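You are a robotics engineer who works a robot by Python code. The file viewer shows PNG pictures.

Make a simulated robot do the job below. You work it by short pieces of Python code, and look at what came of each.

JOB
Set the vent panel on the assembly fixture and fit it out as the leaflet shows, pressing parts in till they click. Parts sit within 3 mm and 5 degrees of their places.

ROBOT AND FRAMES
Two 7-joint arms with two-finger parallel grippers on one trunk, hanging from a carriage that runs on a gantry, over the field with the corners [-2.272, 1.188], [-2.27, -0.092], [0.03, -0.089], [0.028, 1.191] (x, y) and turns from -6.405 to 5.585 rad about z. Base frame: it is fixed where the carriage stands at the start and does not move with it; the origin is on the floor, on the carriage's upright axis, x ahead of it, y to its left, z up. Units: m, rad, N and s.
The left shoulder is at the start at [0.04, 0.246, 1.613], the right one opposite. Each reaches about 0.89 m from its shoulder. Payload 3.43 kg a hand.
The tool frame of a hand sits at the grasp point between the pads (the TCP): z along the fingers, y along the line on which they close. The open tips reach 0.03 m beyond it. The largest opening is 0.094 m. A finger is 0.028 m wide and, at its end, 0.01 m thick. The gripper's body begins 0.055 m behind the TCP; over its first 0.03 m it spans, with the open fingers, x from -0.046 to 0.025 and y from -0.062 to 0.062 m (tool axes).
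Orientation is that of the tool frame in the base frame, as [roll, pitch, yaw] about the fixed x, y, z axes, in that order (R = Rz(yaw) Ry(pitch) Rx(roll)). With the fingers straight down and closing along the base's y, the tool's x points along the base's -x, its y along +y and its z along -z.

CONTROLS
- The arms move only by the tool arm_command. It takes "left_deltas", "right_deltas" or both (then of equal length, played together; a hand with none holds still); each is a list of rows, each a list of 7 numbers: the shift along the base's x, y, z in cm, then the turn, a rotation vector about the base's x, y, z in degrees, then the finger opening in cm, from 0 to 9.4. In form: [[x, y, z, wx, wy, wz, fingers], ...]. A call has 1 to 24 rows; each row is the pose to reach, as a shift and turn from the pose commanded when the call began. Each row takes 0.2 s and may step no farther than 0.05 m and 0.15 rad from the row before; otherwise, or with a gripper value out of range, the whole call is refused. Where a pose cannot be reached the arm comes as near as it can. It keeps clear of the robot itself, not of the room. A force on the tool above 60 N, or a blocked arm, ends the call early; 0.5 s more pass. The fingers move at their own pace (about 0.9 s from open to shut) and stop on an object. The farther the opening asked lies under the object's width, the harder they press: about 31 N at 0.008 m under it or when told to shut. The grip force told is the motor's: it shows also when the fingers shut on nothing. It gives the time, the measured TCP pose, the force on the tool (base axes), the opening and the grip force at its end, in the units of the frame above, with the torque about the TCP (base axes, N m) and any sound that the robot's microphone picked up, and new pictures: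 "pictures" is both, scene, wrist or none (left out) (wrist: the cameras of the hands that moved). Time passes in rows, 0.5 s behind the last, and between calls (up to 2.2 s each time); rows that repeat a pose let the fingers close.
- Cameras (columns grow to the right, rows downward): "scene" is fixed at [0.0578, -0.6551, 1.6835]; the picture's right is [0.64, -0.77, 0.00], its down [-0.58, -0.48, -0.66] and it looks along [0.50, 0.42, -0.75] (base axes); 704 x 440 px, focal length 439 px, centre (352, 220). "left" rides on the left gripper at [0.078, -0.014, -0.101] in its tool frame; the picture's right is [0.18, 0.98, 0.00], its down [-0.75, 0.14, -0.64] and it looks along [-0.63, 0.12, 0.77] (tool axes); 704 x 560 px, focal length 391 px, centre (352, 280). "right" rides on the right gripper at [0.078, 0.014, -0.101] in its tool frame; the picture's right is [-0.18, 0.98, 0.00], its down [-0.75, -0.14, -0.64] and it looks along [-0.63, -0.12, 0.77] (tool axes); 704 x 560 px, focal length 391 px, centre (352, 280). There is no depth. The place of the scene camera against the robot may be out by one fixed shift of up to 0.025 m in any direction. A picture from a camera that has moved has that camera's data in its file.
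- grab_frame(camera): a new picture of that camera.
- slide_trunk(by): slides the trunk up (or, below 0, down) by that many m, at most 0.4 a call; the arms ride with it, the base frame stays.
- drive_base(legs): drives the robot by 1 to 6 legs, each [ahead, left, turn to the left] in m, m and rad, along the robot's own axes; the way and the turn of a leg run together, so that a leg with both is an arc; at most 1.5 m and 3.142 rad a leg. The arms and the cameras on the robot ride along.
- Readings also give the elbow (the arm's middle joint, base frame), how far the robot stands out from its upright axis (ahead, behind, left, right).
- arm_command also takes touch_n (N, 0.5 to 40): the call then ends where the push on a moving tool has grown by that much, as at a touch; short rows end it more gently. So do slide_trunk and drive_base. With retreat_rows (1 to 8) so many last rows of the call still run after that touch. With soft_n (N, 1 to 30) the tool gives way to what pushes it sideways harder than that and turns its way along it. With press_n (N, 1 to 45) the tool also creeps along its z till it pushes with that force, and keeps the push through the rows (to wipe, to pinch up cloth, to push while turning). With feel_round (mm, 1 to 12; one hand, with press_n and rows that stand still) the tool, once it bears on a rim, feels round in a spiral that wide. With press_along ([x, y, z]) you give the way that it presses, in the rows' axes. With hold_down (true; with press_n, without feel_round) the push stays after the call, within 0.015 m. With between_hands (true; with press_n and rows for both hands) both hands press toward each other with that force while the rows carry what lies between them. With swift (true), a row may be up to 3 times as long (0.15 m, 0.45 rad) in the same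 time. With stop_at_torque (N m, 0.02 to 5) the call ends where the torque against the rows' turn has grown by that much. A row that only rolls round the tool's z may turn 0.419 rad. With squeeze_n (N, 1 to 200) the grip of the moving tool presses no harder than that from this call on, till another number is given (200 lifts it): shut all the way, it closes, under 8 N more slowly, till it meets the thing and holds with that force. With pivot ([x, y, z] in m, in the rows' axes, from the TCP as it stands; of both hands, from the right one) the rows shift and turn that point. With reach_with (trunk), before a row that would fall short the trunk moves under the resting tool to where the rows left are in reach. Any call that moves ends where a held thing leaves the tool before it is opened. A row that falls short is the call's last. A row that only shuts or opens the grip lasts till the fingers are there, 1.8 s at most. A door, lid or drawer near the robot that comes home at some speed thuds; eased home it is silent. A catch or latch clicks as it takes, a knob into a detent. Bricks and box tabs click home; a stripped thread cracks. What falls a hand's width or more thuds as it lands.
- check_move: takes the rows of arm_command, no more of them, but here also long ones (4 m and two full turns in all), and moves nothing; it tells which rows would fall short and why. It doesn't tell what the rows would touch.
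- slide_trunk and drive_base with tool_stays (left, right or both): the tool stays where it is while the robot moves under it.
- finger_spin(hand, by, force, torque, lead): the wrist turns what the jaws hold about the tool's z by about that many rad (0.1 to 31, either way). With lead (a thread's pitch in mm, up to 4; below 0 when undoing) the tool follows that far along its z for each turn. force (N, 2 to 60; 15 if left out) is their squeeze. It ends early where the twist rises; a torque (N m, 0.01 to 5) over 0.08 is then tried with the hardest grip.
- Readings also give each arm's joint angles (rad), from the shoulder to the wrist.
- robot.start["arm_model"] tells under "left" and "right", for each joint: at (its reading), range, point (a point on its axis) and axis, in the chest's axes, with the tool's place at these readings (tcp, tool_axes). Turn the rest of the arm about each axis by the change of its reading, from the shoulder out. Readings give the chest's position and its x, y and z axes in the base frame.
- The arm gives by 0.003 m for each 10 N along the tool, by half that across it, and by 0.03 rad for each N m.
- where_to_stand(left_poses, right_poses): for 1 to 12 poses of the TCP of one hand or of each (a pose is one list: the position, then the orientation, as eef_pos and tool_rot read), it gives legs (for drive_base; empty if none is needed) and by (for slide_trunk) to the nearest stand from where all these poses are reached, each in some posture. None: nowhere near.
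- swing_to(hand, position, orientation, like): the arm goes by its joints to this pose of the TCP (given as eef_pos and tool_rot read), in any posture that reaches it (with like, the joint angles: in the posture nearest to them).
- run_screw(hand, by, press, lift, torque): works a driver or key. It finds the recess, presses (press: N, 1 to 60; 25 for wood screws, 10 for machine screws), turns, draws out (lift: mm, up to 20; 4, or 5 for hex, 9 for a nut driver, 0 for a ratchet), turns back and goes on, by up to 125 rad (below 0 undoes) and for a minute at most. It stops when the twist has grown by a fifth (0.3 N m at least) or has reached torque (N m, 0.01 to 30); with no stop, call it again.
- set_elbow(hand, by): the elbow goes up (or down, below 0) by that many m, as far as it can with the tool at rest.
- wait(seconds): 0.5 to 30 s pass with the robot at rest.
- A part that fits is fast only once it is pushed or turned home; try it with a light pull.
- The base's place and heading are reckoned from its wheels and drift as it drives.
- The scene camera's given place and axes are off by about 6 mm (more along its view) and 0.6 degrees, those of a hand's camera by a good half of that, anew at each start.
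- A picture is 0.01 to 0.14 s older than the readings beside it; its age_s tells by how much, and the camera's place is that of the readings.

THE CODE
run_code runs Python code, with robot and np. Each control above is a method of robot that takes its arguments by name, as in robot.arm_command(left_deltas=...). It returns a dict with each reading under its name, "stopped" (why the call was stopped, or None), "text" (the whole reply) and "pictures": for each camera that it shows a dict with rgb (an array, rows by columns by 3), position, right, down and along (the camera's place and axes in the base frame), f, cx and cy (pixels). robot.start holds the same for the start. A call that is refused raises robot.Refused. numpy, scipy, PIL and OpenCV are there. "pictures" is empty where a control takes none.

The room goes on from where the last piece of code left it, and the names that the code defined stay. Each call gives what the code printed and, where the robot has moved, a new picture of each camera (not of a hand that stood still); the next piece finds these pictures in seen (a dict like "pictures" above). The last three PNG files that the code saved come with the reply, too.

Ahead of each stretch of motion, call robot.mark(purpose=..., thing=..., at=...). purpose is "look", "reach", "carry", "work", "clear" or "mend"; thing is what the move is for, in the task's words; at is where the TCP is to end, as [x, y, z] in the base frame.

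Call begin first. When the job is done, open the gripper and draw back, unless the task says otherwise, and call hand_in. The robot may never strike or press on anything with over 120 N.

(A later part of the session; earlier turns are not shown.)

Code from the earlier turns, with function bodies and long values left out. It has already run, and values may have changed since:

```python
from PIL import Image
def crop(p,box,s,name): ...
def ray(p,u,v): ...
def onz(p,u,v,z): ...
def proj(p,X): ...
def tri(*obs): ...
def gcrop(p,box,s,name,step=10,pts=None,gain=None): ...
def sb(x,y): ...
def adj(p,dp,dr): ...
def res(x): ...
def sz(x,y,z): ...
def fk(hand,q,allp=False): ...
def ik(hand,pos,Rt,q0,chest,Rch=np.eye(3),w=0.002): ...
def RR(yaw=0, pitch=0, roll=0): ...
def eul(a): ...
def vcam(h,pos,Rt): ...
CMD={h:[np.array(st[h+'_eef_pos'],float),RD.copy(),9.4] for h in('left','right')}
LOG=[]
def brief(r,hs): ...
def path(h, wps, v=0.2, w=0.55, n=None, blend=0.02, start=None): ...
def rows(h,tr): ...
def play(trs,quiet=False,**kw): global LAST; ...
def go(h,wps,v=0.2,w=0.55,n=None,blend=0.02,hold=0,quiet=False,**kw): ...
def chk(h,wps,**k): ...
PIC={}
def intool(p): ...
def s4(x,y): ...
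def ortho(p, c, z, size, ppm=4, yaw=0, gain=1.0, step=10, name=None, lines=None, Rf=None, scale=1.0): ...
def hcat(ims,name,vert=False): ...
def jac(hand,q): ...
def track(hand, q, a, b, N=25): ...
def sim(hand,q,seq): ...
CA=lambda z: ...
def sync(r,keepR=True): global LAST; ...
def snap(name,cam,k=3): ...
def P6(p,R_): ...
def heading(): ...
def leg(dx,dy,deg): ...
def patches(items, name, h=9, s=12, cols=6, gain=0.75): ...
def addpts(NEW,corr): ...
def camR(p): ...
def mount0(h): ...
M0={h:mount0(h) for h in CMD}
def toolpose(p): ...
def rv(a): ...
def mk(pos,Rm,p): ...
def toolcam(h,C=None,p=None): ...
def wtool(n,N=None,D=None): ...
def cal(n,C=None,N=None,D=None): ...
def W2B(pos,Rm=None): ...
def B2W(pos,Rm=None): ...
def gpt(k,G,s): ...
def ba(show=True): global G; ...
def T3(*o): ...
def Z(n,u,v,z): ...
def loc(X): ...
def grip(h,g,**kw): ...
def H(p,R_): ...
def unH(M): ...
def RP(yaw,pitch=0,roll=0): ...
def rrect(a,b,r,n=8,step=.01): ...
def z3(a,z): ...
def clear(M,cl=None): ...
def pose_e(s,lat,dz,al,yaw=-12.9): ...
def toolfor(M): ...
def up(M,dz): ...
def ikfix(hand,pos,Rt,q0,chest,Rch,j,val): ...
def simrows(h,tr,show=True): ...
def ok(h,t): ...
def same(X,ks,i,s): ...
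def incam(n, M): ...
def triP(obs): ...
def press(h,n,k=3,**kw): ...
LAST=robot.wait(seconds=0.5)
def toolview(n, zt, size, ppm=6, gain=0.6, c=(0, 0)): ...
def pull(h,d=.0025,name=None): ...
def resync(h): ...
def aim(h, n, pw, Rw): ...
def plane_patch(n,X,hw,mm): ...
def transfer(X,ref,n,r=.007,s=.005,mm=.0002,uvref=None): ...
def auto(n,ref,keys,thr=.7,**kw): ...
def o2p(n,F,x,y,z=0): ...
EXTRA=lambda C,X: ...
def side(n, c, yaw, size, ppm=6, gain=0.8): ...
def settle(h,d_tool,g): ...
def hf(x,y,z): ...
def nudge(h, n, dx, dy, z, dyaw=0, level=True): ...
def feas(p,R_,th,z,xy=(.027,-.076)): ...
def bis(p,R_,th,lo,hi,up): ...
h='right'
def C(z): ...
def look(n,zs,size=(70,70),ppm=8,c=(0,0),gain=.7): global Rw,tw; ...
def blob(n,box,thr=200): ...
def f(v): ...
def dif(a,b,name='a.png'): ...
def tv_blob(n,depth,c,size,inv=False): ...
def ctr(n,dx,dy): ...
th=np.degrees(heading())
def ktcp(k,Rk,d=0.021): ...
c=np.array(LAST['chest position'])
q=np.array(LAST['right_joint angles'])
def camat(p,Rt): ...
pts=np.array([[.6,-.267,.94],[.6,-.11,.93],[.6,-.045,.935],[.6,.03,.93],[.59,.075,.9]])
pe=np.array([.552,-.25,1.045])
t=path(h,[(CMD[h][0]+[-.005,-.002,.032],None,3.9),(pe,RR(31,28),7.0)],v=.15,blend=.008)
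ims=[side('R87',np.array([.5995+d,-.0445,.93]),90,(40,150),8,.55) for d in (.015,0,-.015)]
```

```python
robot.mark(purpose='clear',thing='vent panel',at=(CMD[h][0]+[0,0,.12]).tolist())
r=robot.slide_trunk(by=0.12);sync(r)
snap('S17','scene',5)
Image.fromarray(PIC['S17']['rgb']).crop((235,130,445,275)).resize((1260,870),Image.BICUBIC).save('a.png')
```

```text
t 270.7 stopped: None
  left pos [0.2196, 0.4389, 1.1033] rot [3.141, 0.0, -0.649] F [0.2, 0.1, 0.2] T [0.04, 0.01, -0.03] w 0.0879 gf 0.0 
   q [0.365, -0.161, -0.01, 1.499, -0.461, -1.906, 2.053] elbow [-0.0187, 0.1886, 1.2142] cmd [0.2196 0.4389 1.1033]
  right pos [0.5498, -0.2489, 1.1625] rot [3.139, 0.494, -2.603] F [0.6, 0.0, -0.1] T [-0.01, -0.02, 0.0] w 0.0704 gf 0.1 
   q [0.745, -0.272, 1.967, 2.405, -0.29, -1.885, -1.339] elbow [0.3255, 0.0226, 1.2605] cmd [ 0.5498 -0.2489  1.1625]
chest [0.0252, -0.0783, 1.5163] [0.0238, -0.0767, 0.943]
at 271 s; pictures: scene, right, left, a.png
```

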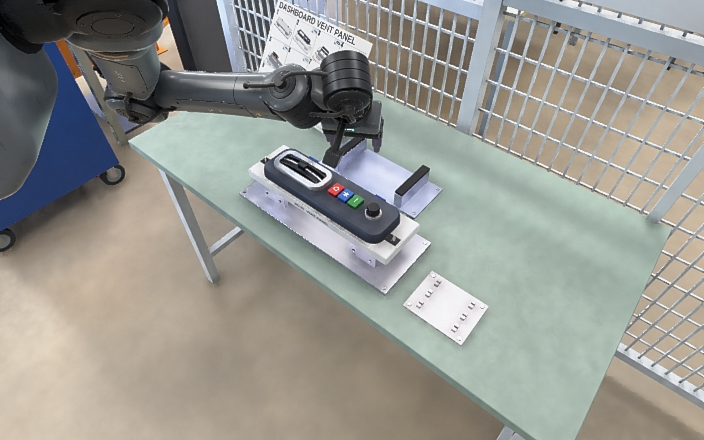

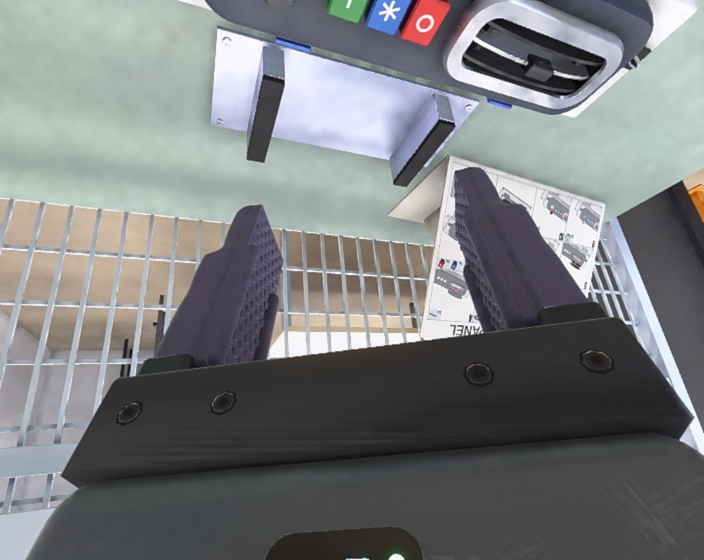

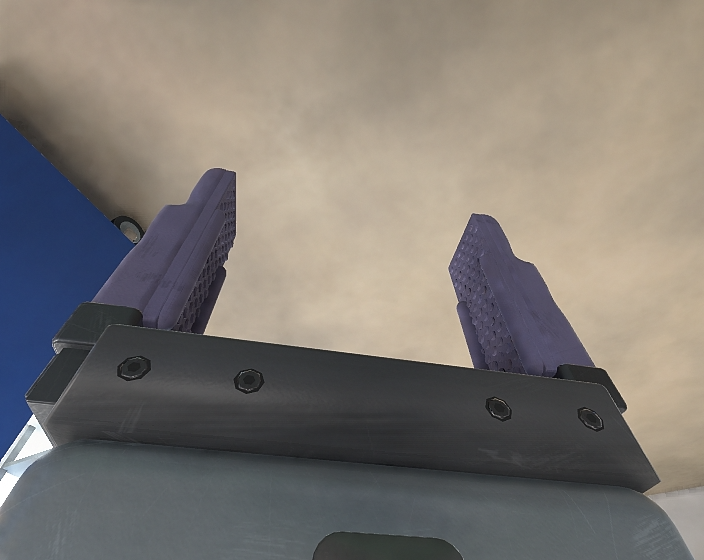

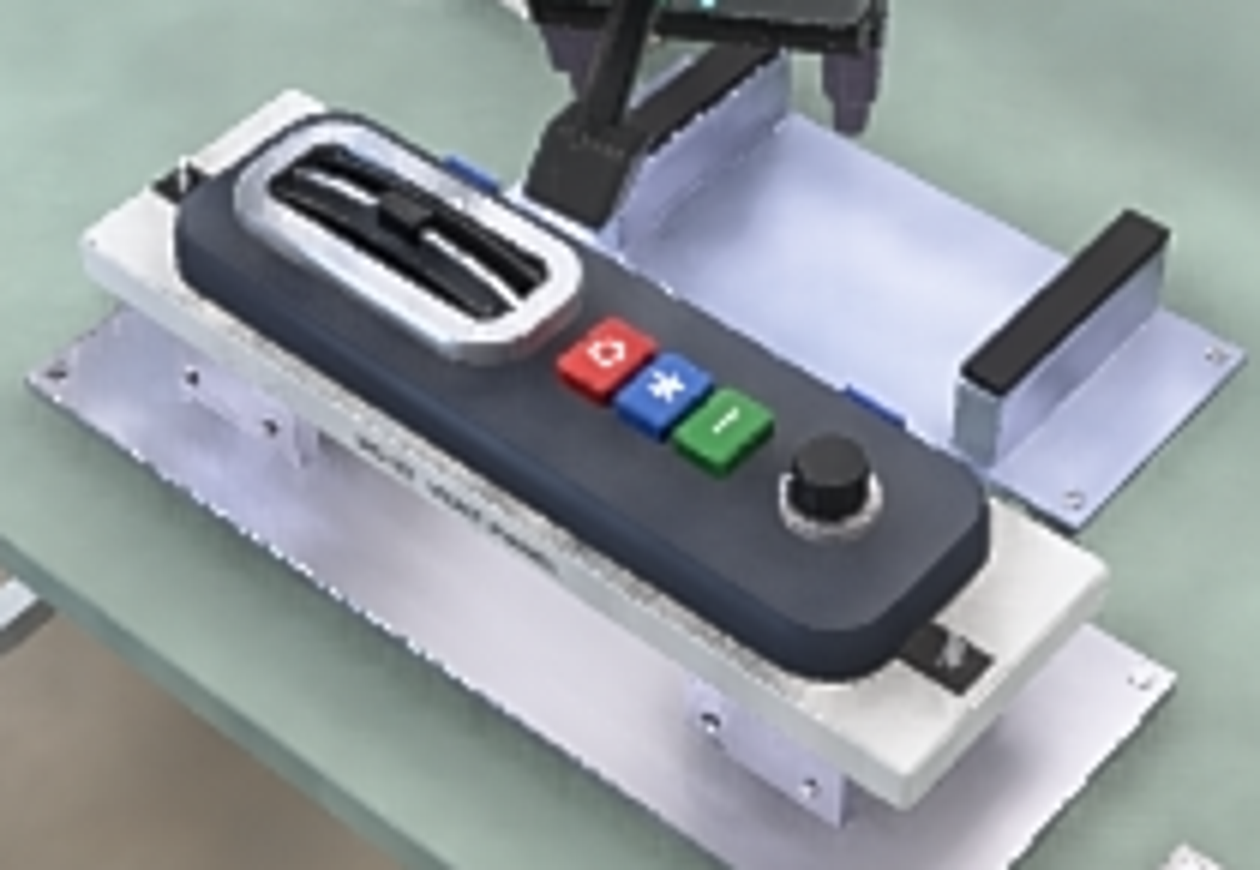

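Request:
hand_in()

```text
Handed in.
```

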